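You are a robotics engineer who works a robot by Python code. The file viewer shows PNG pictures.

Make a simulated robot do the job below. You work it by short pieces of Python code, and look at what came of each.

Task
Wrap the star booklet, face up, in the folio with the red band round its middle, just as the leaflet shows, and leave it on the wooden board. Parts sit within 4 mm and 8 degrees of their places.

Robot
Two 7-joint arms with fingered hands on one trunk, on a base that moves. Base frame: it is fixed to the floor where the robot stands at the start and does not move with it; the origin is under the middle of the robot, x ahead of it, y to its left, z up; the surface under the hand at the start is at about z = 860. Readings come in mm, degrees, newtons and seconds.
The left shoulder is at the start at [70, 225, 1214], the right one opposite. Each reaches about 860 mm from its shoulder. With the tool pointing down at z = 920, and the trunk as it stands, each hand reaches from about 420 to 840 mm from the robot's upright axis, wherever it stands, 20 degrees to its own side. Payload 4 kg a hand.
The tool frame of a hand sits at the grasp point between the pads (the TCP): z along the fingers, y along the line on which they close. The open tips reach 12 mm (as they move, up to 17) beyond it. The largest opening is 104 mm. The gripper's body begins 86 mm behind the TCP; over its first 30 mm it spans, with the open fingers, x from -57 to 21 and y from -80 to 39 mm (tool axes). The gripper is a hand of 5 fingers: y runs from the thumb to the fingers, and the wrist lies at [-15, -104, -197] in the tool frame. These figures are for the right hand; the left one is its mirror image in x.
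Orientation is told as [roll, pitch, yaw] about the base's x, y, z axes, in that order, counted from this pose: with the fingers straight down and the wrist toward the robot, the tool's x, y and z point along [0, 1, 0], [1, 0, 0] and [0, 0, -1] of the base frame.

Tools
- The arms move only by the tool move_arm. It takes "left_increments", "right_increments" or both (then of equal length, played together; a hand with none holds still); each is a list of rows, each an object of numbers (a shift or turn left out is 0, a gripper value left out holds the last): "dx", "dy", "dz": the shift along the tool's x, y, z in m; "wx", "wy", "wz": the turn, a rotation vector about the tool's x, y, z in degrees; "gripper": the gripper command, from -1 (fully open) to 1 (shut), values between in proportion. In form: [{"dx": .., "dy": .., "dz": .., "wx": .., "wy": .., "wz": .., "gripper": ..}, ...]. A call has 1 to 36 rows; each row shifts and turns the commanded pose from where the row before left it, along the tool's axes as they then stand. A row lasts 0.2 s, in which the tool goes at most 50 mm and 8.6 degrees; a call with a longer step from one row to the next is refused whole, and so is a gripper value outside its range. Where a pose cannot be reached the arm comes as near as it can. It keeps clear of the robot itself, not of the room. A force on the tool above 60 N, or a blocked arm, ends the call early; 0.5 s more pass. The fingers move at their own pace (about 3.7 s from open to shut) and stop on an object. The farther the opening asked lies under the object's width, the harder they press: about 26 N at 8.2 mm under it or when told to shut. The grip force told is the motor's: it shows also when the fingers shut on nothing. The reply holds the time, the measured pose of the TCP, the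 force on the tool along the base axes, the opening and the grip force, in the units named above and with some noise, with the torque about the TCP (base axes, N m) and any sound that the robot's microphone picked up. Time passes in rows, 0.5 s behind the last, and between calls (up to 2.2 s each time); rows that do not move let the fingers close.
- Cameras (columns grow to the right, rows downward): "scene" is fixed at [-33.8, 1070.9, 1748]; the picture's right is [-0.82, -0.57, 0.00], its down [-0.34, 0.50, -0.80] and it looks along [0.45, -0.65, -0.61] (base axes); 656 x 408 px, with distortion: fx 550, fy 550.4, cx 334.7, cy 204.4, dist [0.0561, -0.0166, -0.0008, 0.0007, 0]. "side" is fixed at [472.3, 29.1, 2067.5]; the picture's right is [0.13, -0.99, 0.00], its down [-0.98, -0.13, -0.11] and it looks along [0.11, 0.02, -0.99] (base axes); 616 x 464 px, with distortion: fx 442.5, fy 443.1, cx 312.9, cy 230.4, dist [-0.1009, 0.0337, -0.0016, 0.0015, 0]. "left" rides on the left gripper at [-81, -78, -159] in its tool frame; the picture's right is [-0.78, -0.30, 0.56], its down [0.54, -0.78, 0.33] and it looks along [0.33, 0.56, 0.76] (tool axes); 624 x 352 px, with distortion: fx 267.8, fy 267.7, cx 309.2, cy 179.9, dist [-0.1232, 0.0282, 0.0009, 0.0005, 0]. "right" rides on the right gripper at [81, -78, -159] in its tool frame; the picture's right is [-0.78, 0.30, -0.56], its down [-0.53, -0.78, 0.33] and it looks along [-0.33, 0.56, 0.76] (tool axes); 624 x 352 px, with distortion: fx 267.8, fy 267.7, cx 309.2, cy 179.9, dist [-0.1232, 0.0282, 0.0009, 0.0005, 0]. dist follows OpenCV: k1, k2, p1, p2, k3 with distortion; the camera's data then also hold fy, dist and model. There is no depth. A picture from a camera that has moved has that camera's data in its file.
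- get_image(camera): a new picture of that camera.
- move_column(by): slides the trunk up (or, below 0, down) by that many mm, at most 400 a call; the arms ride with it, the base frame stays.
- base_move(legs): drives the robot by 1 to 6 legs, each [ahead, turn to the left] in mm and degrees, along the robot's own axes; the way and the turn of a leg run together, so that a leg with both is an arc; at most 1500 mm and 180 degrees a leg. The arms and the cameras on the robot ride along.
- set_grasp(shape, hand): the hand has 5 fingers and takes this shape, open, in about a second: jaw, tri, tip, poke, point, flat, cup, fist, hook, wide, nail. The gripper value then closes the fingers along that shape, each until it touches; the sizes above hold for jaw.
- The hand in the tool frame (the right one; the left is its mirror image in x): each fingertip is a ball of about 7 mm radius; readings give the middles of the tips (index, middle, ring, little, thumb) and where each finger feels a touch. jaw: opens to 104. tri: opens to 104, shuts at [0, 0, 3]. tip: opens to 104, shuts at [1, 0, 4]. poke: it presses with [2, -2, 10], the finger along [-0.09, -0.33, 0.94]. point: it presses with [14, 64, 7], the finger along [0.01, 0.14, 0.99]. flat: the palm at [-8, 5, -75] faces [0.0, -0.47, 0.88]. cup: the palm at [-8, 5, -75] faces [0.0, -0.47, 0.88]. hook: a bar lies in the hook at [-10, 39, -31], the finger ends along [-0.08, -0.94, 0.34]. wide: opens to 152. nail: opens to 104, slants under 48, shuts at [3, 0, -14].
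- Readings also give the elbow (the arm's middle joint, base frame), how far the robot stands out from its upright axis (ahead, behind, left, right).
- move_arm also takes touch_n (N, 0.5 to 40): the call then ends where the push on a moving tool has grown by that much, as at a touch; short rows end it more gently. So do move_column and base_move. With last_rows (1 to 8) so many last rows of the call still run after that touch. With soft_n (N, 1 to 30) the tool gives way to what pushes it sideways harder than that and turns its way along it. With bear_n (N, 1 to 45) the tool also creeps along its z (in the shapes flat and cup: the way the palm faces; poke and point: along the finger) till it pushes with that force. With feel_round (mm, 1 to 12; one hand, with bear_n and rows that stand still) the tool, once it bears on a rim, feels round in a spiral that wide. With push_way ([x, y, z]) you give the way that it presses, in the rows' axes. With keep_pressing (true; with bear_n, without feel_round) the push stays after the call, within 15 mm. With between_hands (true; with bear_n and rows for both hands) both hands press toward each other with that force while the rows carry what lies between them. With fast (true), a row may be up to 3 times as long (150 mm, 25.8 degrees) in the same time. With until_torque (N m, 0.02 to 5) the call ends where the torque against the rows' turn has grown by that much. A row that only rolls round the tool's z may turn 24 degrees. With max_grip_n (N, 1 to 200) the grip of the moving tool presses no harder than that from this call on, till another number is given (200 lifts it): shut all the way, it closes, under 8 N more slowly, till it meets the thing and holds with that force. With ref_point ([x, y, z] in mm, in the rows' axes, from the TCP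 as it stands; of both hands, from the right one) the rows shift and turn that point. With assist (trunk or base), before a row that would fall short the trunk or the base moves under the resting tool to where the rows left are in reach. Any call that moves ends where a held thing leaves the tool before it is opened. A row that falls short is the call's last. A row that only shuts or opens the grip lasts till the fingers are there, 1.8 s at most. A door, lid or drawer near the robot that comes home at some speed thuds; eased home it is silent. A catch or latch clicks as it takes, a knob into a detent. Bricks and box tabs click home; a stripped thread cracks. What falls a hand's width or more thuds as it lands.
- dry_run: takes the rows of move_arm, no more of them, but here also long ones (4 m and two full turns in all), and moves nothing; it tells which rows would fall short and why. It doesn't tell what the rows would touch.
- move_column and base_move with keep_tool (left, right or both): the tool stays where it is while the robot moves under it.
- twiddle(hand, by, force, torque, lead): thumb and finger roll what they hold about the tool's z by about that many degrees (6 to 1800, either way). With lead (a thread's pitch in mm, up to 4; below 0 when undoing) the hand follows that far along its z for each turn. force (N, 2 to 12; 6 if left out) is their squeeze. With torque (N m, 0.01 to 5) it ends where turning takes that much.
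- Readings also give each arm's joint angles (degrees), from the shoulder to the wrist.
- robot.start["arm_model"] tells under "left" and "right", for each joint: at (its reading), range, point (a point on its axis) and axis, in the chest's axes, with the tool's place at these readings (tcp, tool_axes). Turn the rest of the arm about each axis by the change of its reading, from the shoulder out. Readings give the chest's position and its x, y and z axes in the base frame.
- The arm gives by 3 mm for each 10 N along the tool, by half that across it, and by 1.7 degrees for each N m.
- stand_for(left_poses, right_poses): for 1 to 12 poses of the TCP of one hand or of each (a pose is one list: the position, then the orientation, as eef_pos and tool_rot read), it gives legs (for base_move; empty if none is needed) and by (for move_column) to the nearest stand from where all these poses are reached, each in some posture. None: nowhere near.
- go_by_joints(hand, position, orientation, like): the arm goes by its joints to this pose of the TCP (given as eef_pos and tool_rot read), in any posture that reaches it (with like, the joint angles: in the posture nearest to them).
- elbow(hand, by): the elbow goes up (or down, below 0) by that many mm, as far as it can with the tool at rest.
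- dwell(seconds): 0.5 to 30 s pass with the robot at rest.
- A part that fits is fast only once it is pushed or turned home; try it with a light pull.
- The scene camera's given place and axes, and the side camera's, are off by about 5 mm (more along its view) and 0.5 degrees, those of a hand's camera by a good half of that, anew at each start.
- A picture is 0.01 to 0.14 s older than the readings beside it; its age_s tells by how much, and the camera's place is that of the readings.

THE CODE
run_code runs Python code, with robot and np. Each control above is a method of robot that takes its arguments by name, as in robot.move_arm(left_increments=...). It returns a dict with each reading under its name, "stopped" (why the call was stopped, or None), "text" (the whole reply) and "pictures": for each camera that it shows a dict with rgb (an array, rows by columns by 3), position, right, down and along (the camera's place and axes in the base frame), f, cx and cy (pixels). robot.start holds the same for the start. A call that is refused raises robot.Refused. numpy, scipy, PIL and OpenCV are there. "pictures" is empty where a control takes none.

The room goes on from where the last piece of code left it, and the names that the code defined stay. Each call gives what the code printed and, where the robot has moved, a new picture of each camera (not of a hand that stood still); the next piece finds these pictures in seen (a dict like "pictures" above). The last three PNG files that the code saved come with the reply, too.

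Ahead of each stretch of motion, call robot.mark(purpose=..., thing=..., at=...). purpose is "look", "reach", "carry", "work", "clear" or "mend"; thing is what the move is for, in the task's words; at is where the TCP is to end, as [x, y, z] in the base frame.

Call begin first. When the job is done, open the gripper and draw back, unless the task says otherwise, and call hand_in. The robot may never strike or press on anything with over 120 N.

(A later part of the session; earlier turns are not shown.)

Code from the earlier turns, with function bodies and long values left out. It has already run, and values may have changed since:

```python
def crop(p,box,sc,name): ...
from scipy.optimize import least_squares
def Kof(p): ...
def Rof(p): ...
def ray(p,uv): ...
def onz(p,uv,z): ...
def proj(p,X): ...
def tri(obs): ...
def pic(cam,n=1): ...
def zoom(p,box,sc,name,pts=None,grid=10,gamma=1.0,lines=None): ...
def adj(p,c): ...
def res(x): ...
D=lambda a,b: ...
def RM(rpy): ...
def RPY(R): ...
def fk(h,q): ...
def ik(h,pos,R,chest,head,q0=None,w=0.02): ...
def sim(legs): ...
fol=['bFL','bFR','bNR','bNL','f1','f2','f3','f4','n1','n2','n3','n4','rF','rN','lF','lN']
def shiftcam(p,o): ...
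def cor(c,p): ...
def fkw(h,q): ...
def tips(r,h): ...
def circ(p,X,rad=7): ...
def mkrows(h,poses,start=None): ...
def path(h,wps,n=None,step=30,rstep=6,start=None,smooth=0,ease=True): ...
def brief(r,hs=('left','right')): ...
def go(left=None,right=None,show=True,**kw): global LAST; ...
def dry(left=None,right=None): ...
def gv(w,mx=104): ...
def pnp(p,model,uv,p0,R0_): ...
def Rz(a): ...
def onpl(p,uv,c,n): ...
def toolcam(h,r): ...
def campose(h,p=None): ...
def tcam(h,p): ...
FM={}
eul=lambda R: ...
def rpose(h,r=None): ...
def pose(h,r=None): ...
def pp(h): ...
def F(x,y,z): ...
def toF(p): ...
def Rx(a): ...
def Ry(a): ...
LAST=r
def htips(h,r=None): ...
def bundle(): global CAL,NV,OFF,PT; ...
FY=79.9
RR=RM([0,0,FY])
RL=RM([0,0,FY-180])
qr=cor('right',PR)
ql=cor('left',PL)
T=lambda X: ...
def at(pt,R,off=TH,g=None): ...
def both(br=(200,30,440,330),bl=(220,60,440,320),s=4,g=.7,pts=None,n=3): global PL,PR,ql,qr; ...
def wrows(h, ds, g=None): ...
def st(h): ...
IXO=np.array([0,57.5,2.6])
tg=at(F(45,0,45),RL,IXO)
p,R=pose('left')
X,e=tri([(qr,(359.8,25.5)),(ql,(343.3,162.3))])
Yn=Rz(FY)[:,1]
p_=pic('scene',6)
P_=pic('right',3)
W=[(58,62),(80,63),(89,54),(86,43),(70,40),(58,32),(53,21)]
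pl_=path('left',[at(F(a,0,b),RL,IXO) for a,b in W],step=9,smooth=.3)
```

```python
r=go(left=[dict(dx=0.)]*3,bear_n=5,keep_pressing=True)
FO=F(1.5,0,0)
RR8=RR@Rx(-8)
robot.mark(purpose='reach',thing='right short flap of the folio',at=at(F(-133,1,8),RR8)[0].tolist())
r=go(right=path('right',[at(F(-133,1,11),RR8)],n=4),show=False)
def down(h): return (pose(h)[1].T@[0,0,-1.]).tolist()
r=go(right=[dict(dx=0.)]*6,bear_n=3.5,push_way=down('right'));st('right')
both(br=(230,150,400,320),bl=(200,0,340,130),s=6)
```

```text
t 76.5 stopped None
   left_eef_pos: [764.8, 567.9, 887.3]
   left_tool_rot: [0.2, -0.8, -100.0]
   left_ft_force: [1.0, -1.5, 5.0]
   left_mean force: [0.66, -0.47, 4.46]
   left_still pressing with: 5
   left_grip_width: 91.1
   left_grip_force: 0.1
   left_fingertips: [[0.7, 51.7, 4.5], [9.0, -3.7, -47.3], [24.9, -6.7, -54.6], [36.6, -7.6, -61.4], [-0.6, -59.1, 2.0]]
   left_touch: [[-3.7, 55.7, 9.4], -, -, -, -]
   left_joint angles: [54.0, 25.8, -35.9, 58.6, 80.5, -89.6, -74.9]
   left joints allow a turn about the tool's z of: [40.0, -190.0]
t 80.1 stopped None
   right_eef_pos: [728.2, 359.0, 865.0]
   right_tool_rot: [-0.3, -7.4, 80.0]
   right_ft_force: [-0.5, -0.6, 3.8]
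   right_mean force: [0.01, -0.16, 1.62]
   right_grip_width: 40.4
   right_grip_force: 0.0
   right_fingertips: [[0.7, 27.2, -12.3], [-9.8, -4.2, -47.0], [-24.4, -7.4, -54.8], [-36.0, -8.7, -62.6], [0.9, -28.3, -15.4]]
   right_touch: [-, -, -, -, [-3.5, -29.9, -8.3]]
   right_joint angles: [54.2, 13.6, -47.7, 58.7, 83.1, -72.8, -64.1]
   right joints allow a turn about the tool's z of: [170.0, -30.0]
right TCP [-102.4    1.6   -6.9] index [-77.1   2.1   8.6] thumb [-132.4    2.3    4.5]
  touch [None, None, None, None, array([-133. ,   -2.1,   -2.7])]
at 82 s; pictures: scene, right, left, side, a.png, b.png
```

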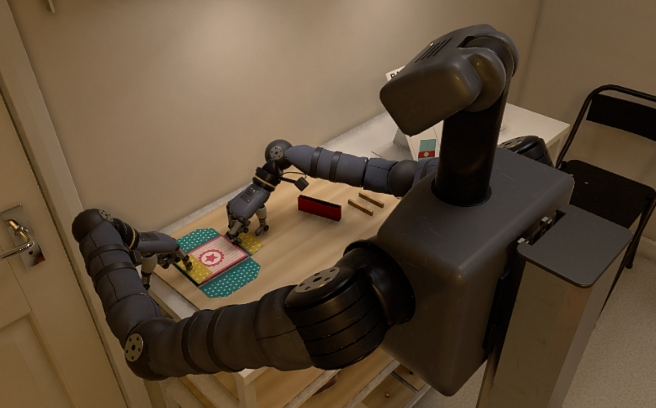

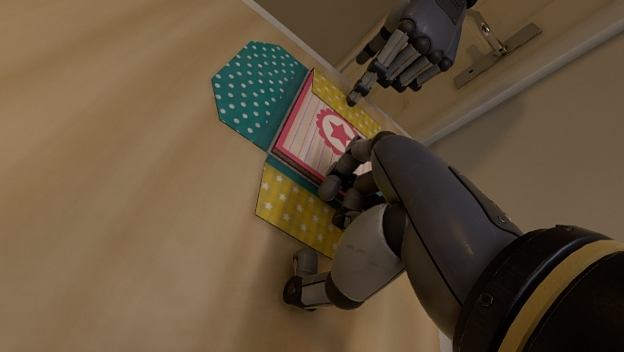

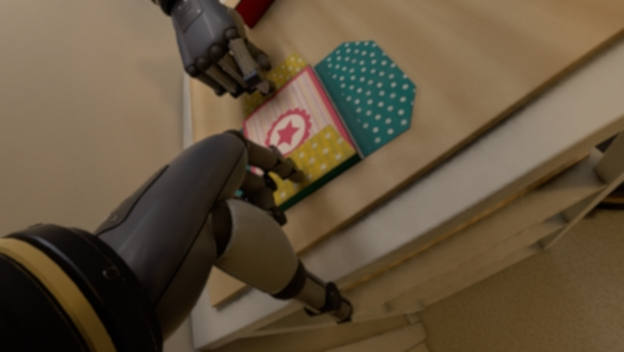

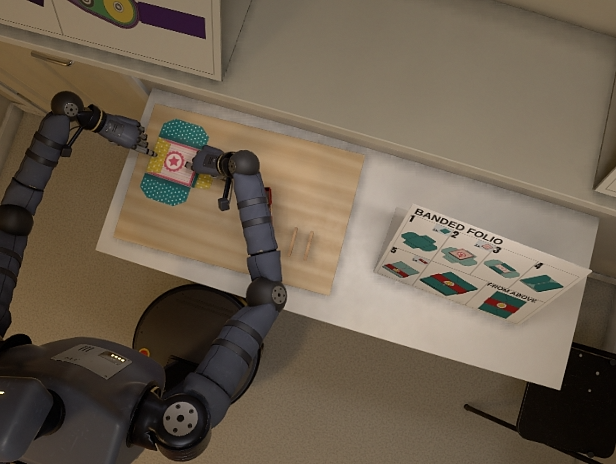

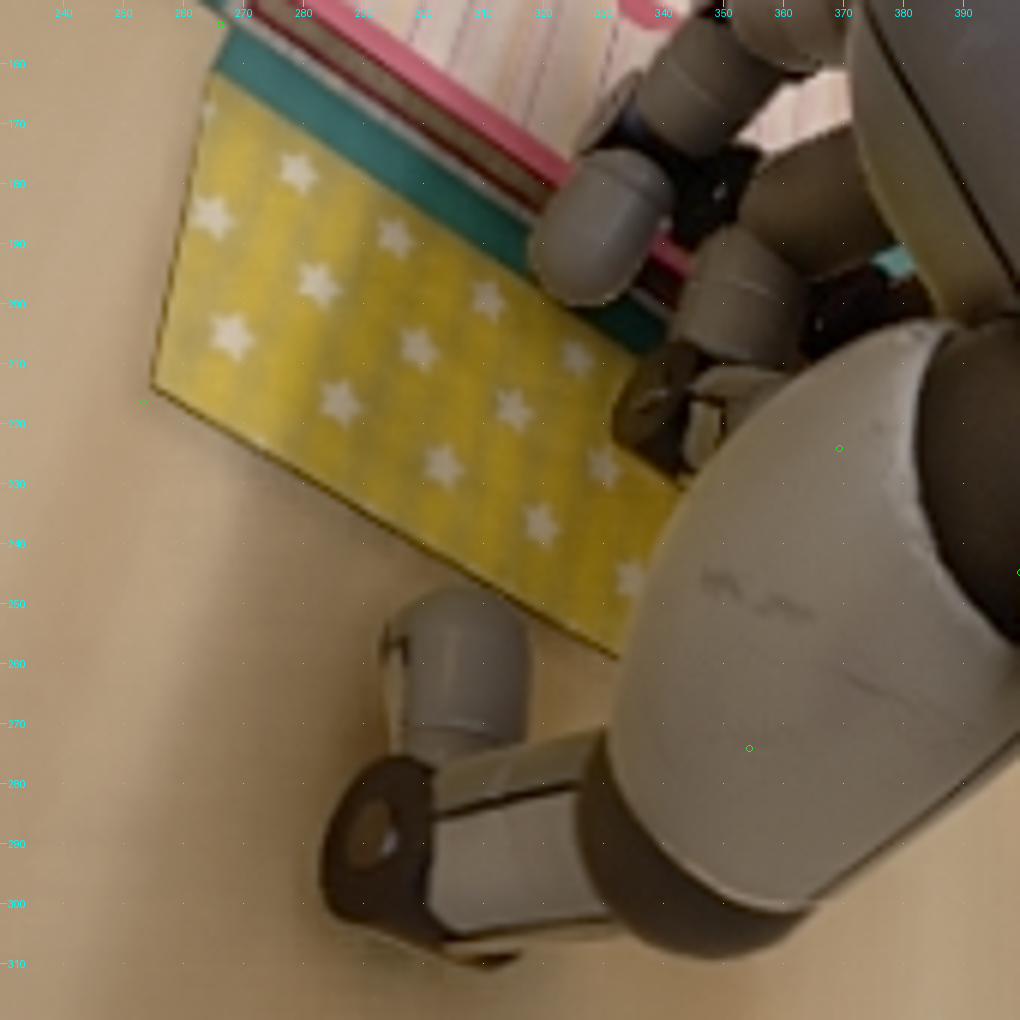

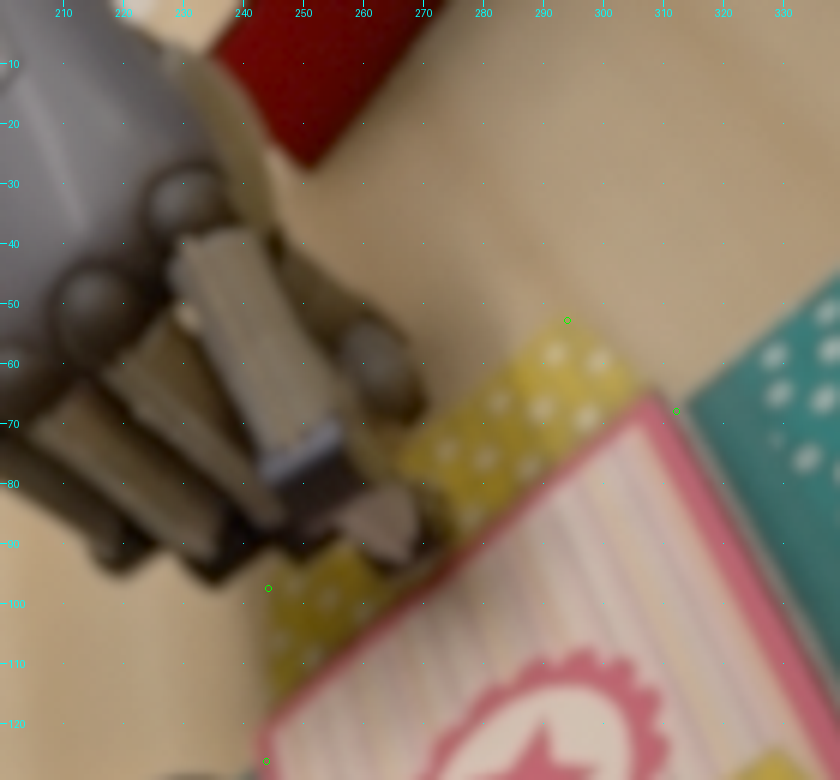

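```python
robot.mark(purpose='work',thing='right short flap of the folio',at=at(F(-50,1,18),RR8)[0].tolist())
r=go(right=[dict(gripper=gv(33)),dict(gripper=gv(27)),dict(gripper=gv(21)),dict(dx=0.)],bear_n=3.5,push_way=down('right'),show=('left','right'));st('right')
both(br=(230,150,400,320),bl=(200,0,340,130),s=6)
```

```text
t 84.0 stopped None
   left_eef_pos: [766.3, 567.3, 888.2]
   left_tool_rot: [0.2, -0.9, -100.0]
   left_ft_force: [1.2, -0.3, 5.0]
   left_mean force: [0.09, -0.52, 5.34]
   left_still pressing with: 5
   left_grip_width: 91.0
   left_grip_force: 0.0
   left_fingertips: [[-1.3, 50.5, 3.6], [9.0, -3.7, -47.3], [24.9, -6.7, -54.6], [36.6, -7.6, -61.4], [-0.6, -59.1, 2.0]]
   left_touch: [[-3.1, 54.8, 9.5], -, -, -, -]
   left_joint angles: [54.0, 25.8, -35.9, 58.5, 80.5, -89.7, -75.0]
   right_eef_pos: [726.5, 357.9, 862.8]
   right_tool_rot: [-0.3, -7.5, 80.0]
   right_ft_force: [0.3, -2.1, 4.1]
   right_mean force: [-0.07, -1.77, 2.42]
   right_grip_width: 20.7
   right_grip_force: 0.1
   right_fingertips: [[3.6, 18.3, -12.6], [-8.5, -4.2, -48.5], [-25.0, -6.9, -58.9], [-38.0, -8.3, -63.4], [1.5, -18.5, -15.5]]
   right_touch: [-, -, -, -, [-0.7, -18.2, -8.5]]
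   right_joint angles: [54.2, 13.5, -47.6, 58.4, 83.1, -72.7, -64.4]
   right joints allow a turn about the tool's z of: [170.0, -30.0]
right TCP [-103.5    0.5   -6.6] index [-87.    4.    8.3] thumb [-123.8    2.     6.5]
  touch [None, None, None, None, array([-122.5,   -0.2,   -0.4])]
at 85 s; pictures: scene, right, side, a.png, b.png
```

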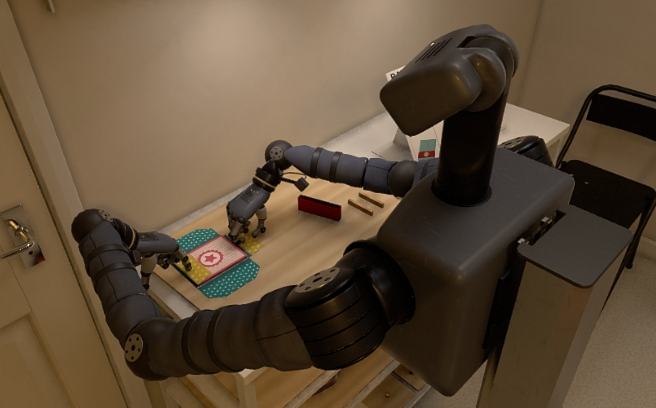

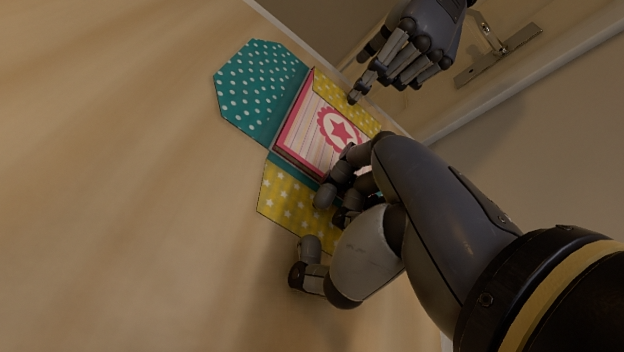

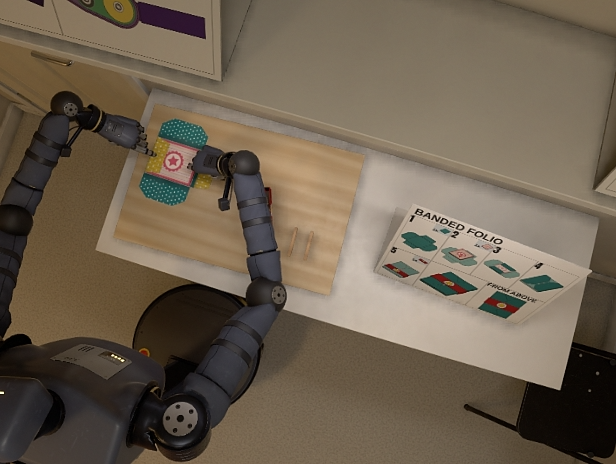

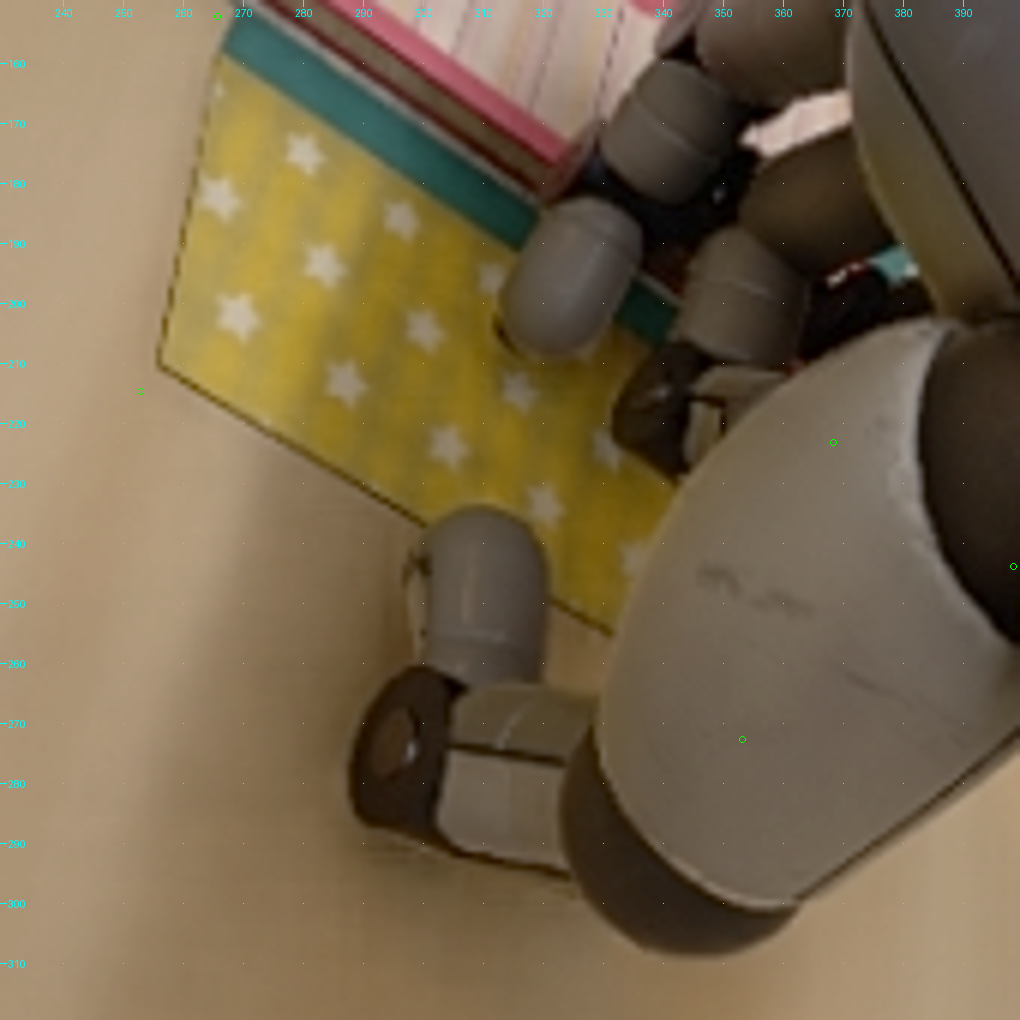

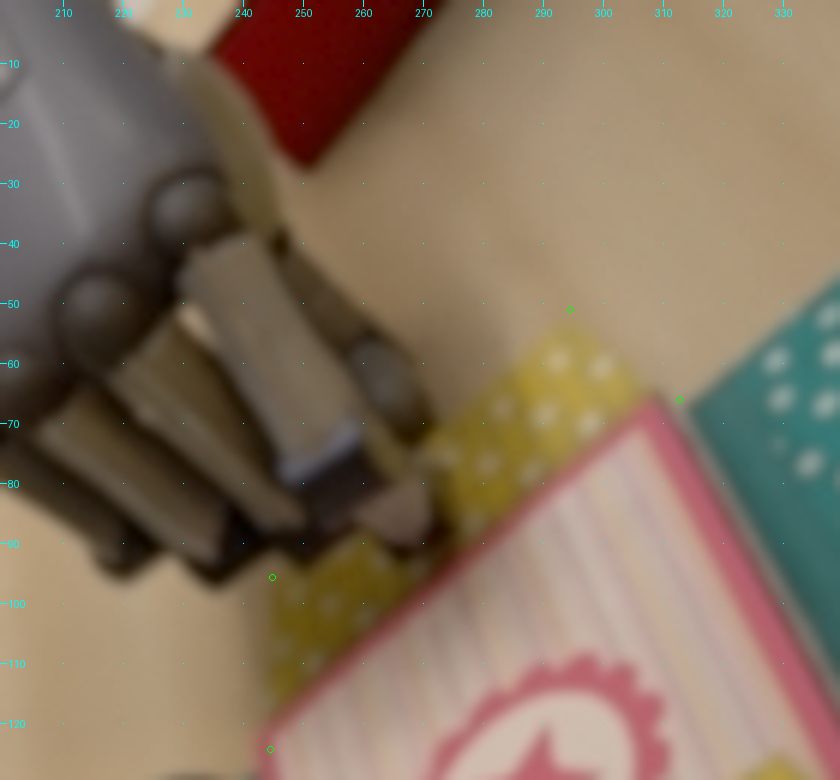

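```python
for uv in [(256,210.5),(300,236.5),(331,255)]: print(toF(onz(qr,uv,870)))
r=go(right=wrows('right',[[.5,0,1],[.3,0,1.5],[.2,0,1.5],[.2,0,2]]),show=('left','right'));st('right')
both(br=(230,150,400,320),bl=(200,0,340,130),s=6)
```

```text
[-117.    43.4    0. ]
[-116.9    7.7    0. ]
[-117.2  -20.9    0. ]
t 88.9 stopped None
   left_eef_pos: [766.4, 567.8, 887.8]
   left_tool_rot: [0.1, -0.8, -100.0]
   left_ft_force: [0.5, 1.4, 5.9]
   left_still pressing with: 5
   left_grip_width: 91.0
   left_grip_force: 0.0
   left_fingertips: [[0.3, 51.0, 4.5], [9.0, -3.7, -47.3], [24.9, -6.7, -54.6], [36.6, -7.6, -61.4], [-0.6, -59.1, 2.0]]
   left_touch: [[-2.7, 55.7, 10.2], -, -, -, -]
   left_joint angles: [54.0, 25.9, -35.9, 58.6, 80.4, -89.7, -74.9]
   right_eef_pos: [725.7, 359.4, 866.6]
   right_tool_rot: [-0.2, -7.6, 80.0]
   right_ft_force: [-0.6, -0.1, -0.3]
   right_grip_width: 21.6
   right_grip_force: 0.0
   right_fingertips: [[3.6, 18.3, -12.6], [-8.9, -4.1, -46.3], [-25.2, -6.4, -56.5], [-36.0, -8.2, -62.3], [3.0, -18.8, -15.3]]
   right_touch: [-, -, -, -, [-0.4, -13.3, -6.9]]
   right_joint angles: [54.2, 13.7, -47.5, 59.1, 83.1, -73.0, -63.7]
   right joints allow a turn about the tool's z of: [170.0, -30.0]
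right TCP [-103.1    3.6   -3.7] index [-86.6   7.2  11.2] thumb [-123.7    6.5    9. ]
  touch [None, None, None, None, array([-117. ,    3.1,    1.4])]
at 90 s; pictures: scene, right, side, a.png, b.png
```

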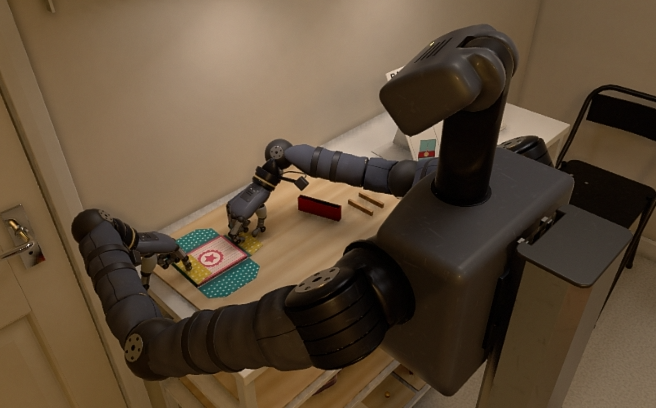

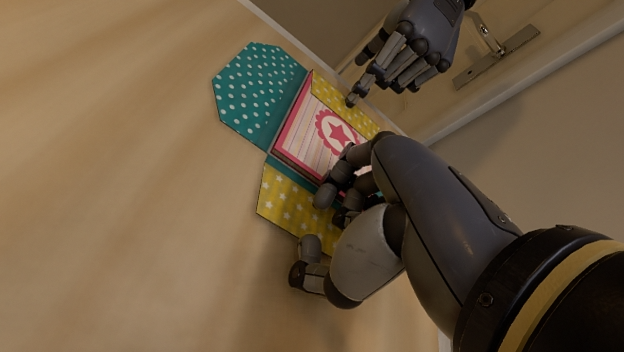

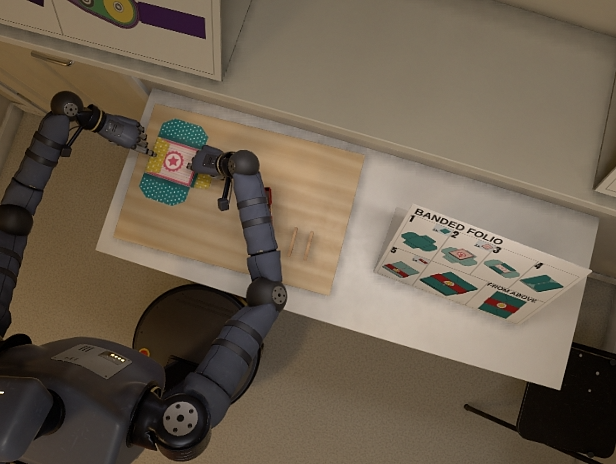

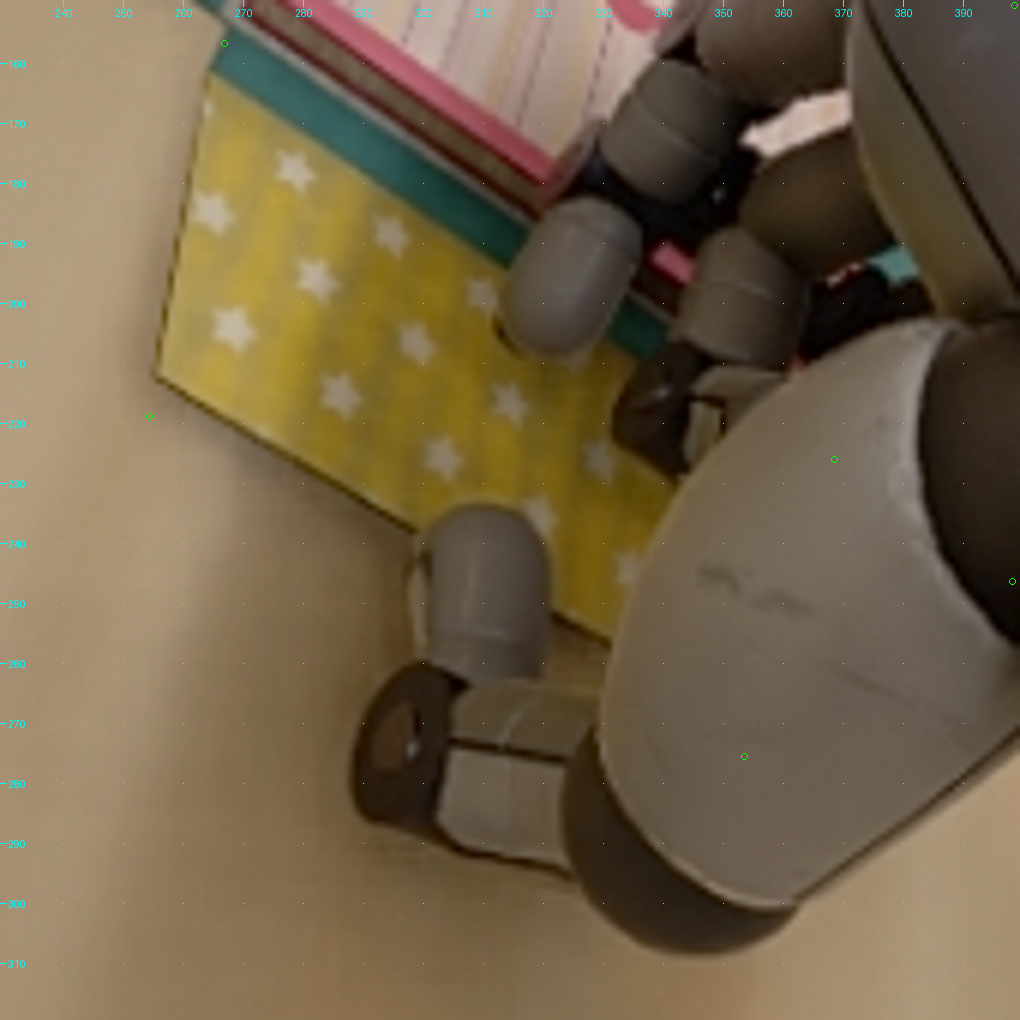

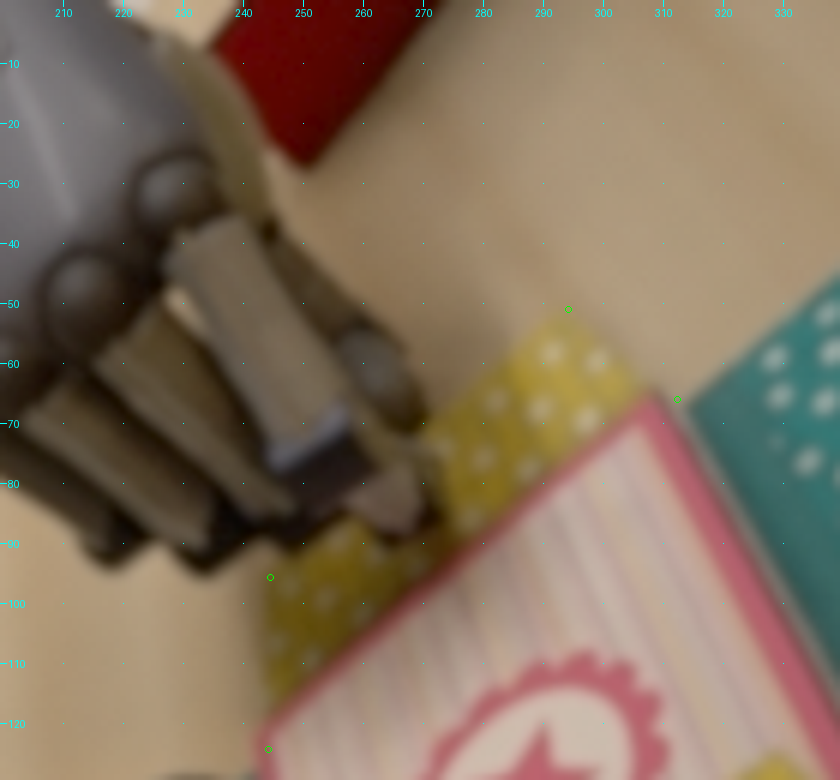

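```python
FO=F(3.8,0,0)
pts_=np.array([(-120.8,3.5),(-119.1,4.5),(-118.6,7.5),(-117.9,10.6),(-117,14),(-115.7,17.3),(-114.1,20.5),(-112.2,23.6),(-108,29.5)])
d=np.diff(pts_,axis=0)
r=go(right=wrows('right',[[a,0,b] for a,b in d]),show=('left','right'));st('right')
both(br=(200,100,400,320),bl=(200,0,360,150),s=5)
```

```text
t 94.4 stopped None
   left_eef_pos: [765.9, 568.1, 887.8]
   left_tool_rot: [0.1, -0.9, -100.1]
   left_ft_force: [0.6, -1.2, 5.1]
   left_still pressing with: 5
   left_grip_width: 91.0
   left_grip_force: 0.0
   left_fingertips: [[0.1, 49.8, 3.4], [9.0, -3.7, -47.3], [24.9, -6.7, -54.6], [36.6, -7.6, -61.4], [-0.6, -59.1, 2.0]]
   left_touch: [[-2.1, 54.2, 10.1], -, -, -, -]
   left_joint angles: [54.0, 25.8, -35.9, 58.6, 80.5, -89.7, -74.9]
   right_eef_pos: [728.3, 371.2, 895.7]
   right_tool_rot: [-0.2, -7.5, 80.0]
   right_ft_force: [0.5, -0.1, -0.5]
   right_grip_width: 20.5
   right_grip_force: 0.1
   right_fingertips: [[3.6, 18.3, -12.6], [-8.9, -4.1, -46.3], [-25.2, -6.4, -56.5], [-36.0, -8.2, -62.3], [1.2, -18.0, -14.3]]
   right_joint angles: [56.1, 13.0, -47.5, 61.3, 82.5, -74.4, -59.8]
   right joints allow a turn about the tool's z of: [160.0, -40.0]
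right TCP [-93.7   3.6  23.4] index [-77.4   7.2  38.2] thumb [-113.6    4.7   35.1]
at 96 s; pictures: scene, right, side, a.png, b.png
```

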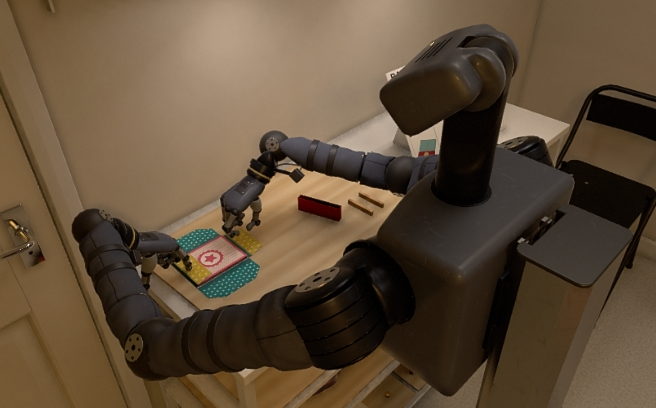

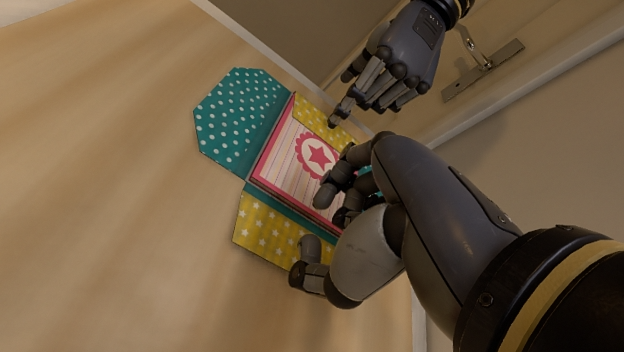

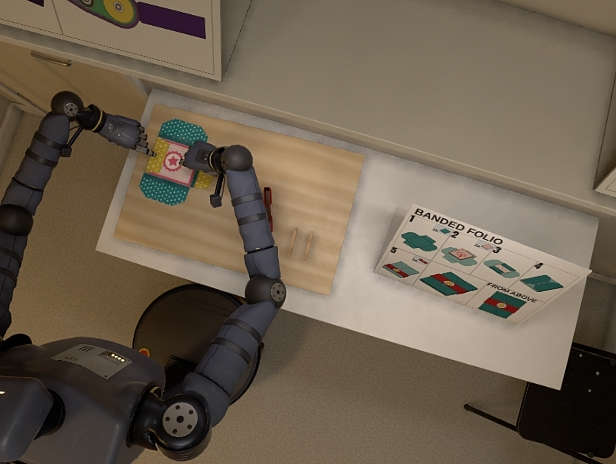

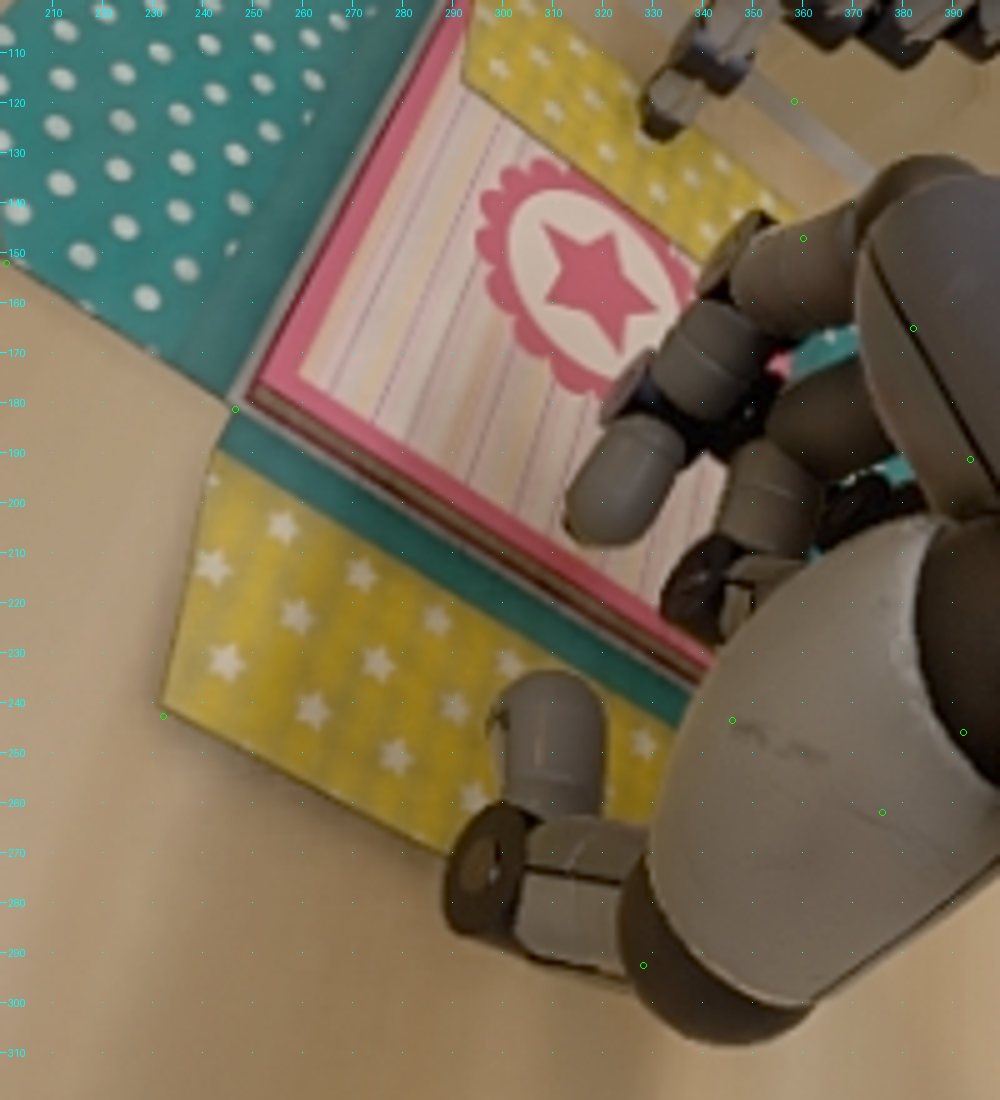

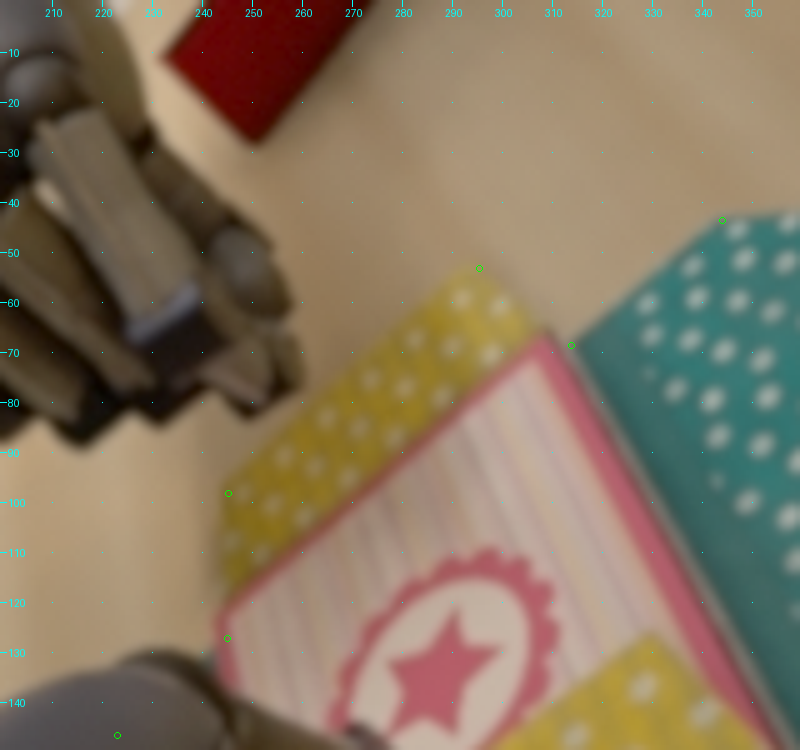

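```python
def fitfolio(obs,update=True):
    # obs: list of (cam, model point, uv)
    global FO,FY
    def f(x): return np.concatenate([(proj(q,np.array([x[0],x[1],x[3]])+Rz(x[2])@np.array(FM[m] if isinstance(m,str) else m,float))[0]-uv) for q,m,uv in obs]+[[(x[3]-870)/1.5]])
    s=least_squares(f,[FO[0],FO[1],FY,870]);print('folio',s.x,'moved',toF([s.x[0],s.x[1],870])[:2],round(s.x[2]-FY,2),'res',np.abs(s.fun).max().round(2))
    if update: FO=np.array([s.x[0],s.x[1],870.]);FY=s.x[2]
FO=F(1,0,0)
robot.mark(purpose='mend',thing='right short flap of the folio',at=F(-105,2,-6).tolist())
TH21=np.array([1.5,-18.5,-15.])
r=go(right=path('right',[at(F(-128,1,22),RR8,TH21),at(F(-132,1,10),RR8,TH21)],n=6,smooth=.1),show=False)
r=go(right=[dict(dx=0.)]*4,bear_n=2.5,push_way=down('right'));st('right')
def nailview(h='right',box=(240,190,360,290),s=9,name='a.png',k=4):
    p=pic(h,4);q=tcam(h,p);b=np.array(LAST[h+'_fingertips'][k]);sg=1 if k==4 else -1
    zoom(q,box,s,name,gamma=.7,lines=[[b+[x,5.5*sg,8.4] for x in np.linspace(-25,45,8)]]);return p
Pa=nailview(name='a.png')
r=go(right=wrows('right',[[1.5,0,0]]*5),bear_n=2.5,push_way=down('right'));st('right')
Pb=nailview(name='b.png')
PL2=pic('left',3);zoom(cor('left',PL2),(200,0,360,150),5,'c.png',gamma=.7,pts=[F(*FM[k]) for k in fol])
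```

```text
t 99.3 stopped None
   right_eef_pos: [729.7, 354.3, 864.2]
   right_tool_rot: [0.1, -8.0, 80.0]
   right_ft_force: [0.2, -1.0, 1.0]
   right_mean force: [-0.05, -0.11, 0.4]
   right_grip_width: 20.8
   right_grip_force: 0.1
   right_fingertips: [[3.6, 18.3, -12.6], [-8.9, -4.1, -46.3], [-25.2, -6.4, -56.5], [-36.0, -8.2, -62.3], [1.2, -18.0, -14.3]]
   right_touch: [-, -, -, -, [-0.6, -20.2, -6.5]]
   right_joint angles: [54.3, 13.2, -46.6, 57.1, 83.4, -73.5, -65.5]
   right joints allow a turn about the tool's z of: [170.0, -30.0]
right TCP [-112.9   -1.1   -5.9] index [-96.4   2.5   8.9] thumb [-132.5    0.1    5.6]
  touch [None, None, None, None, array([-133.6,   -1.7,   -2.5])]
t 102.1 stopped None
   right_eef_pos: [729.0, 360.8, 865.3]
   right_tool_rot: [0.1, -7.8, 79.9]
   right_ft_force: [-0.3, -1.7, 3.1]
   right_grip_width: 21.7
   right_grip_force: 0.0
   right_fingertips: [[3.6, 18.3, -12.6], [-8.9, -4.1, -46.3], [-25.2, -6.4, -56.5], [-36.0, -8.2, -62.3], [1.7, -19.0, -15.6]]
   right_touch: [-, -, -, -, [-0.3, -18.1, -7.9]]
   right_joint angles: [54.6, 12.5, -46.8, 56.5, 83.0, -73.3, -65.2]
   right joints allow a turn about the tool's z of: [170.0, -30.0]
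right TCP [-106.5   -1.3   -6.1] index [-90.    2.2   8.9] thumb [-127.4    0.3    6.8]
  touch [None, None, None, None, array([-125.5,   -1.9,   -0.8])]
at 104 s; pictures: scene, right, side, a.png, b.png, c.png
```

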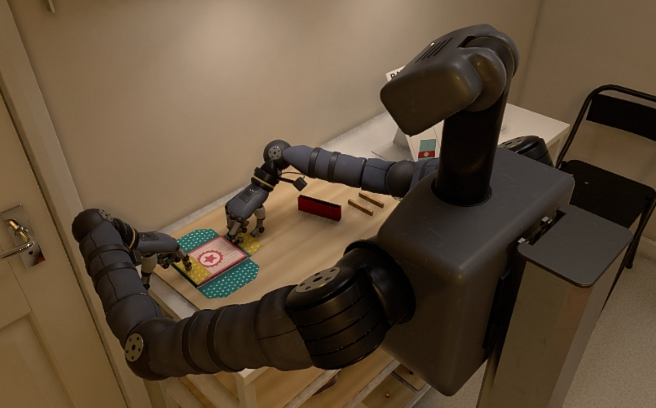

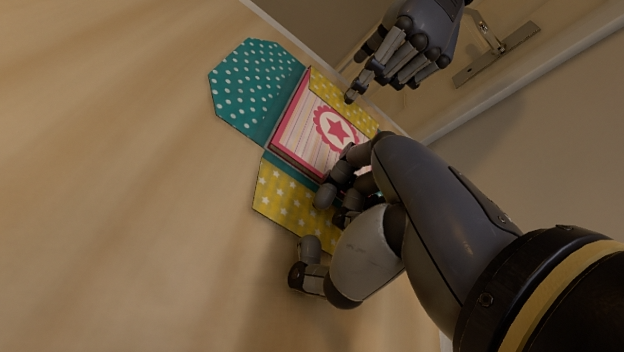

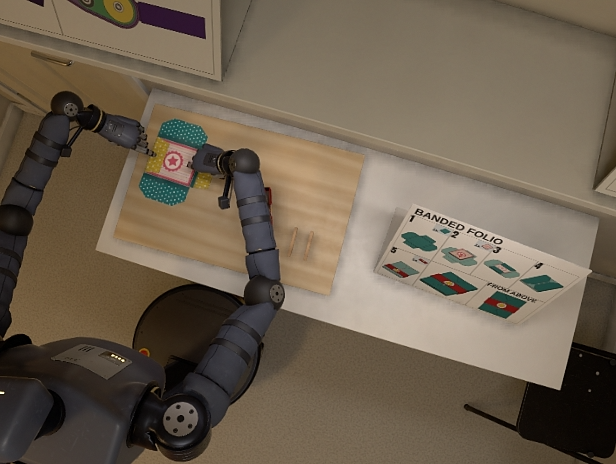

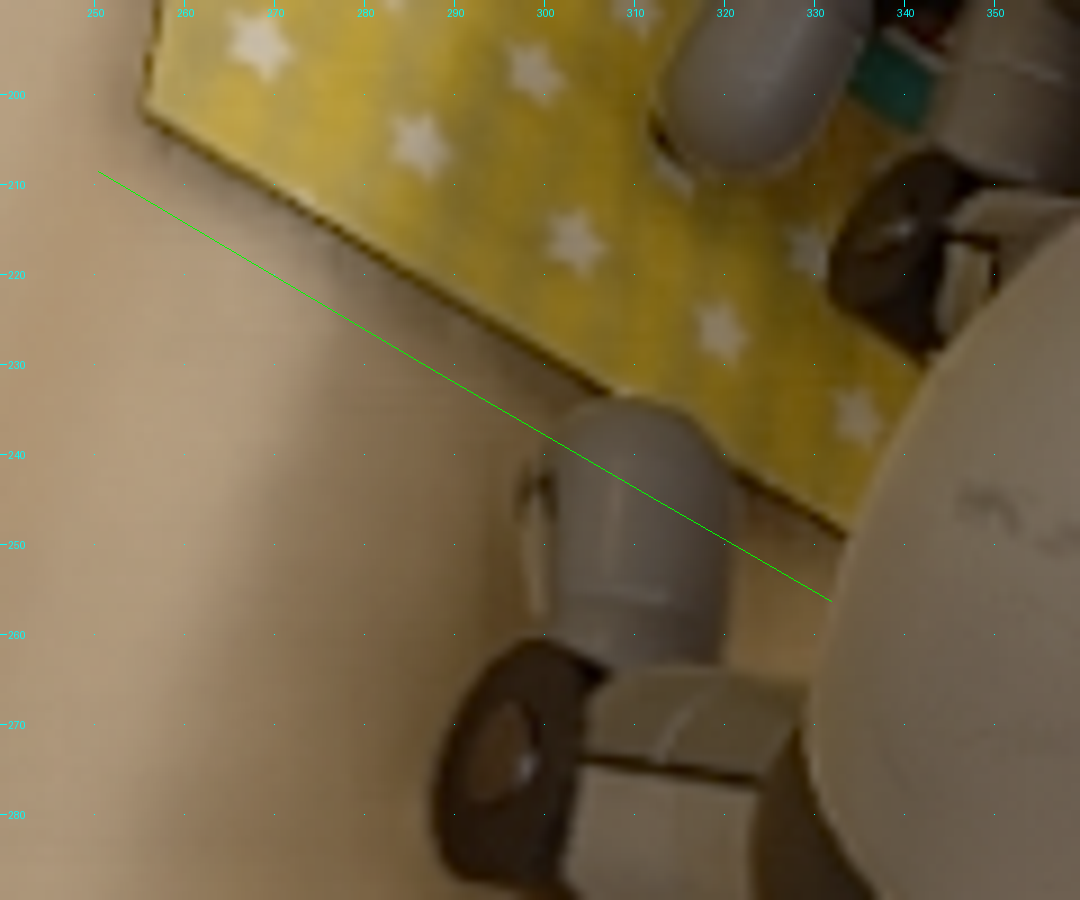

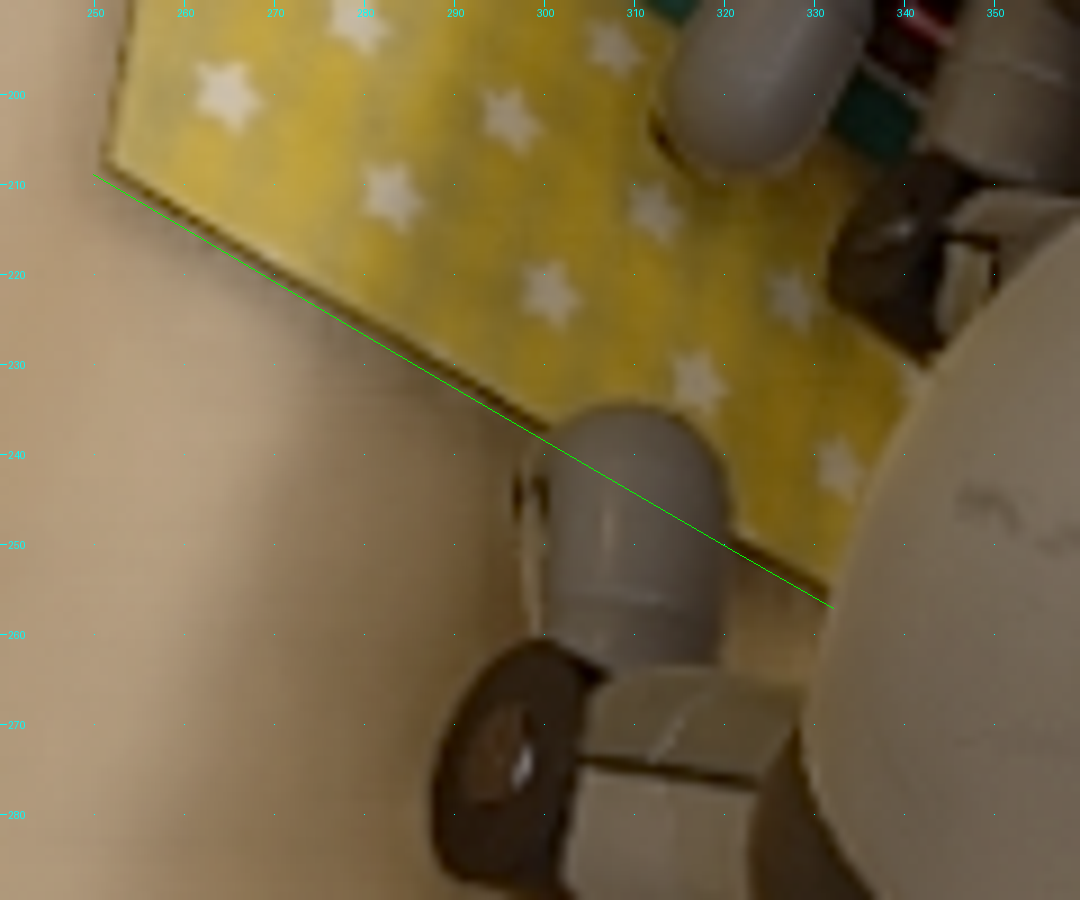

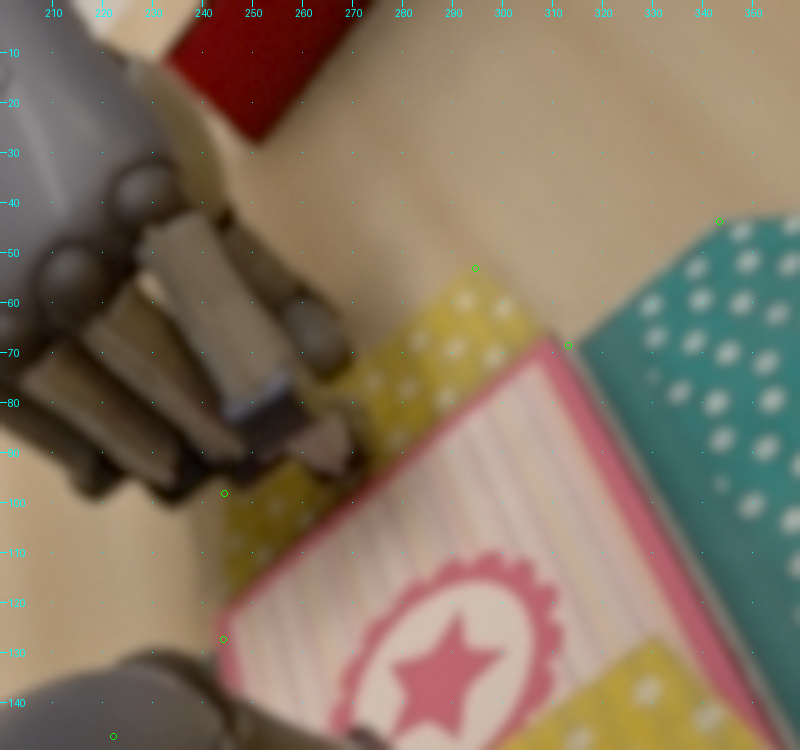

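```python
r=go(right=wrows('right',[[.9,0,0]]*3),bear_n=2.5,push_way=down('right'),show=('left','right'));st('right')
Pb=nailview(name='b.png')
PL2=pic('left',3);zoom(cor('left',PL2),(200,0,360,150),5,'c.png',gamma=.7,pts=[F(*FM[k]) for k in fol])
```

```text
t 107.2 stopped None
   left_eef_pos: [766.7, 568.6, 886.9]
   left_tool_rot: [0.1, -0.5, -100.1]
   left_ft_force: [0.0, 1.6, 5.1]
   left_still pressing with: 5
   left_grip_width: 90.8
   left_grip_force: 0.1
   left_fingertips: [[0.3, 50.6, 4.0], [9.0, -3.7, -47.3], [24.9, -6.7, -54.6], [36.6, -7.6, -61.4], [-0.6, -59.1, 2.0]]
   left_touch: [[-3.2, 55.4, 10.2], -, -, -, -]
   left_joint angles: [54.0, 25.9, -36.0, 58.7, 80.3, -89.8, -74.9]
   right_eef_pos: [729.7, 363.9, 866.0]
   right_tool_rot: [0.1, -7.8, 79.9]
   right_ft_force: [-0.4, -3.8, 2.7]
   right_grip_width: 21.1
   right_grip_force: 0.0
   right_fingertips: [[3.6, 18.3, -12.6], [-8.9, -4.1, -46.3], [-25.2, -6.4, -56.5], [-36.0, -8.2, -62.3], [1.3, -19.1, -14.1]]
   right_touch: [-, -, -, -, [2.3, -16.4, -7.6]]
   right_joint angles: [54.6, 12.2, -46.9, 56.6, 82.7, -73.2, -64.8]
   right joints allow a turn about the tool's z of: [170.0, -30.0]
right TCP [-104.2   -2.2   -5. ] index [-87.8   1.4   9.9] thumb [-125.    -0.9    6.2]
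  touch [None, None, None, None, array([-121.4,    0.1,    0.1])]
at 109 s; pictures: scene, side, b.png, c.png
```

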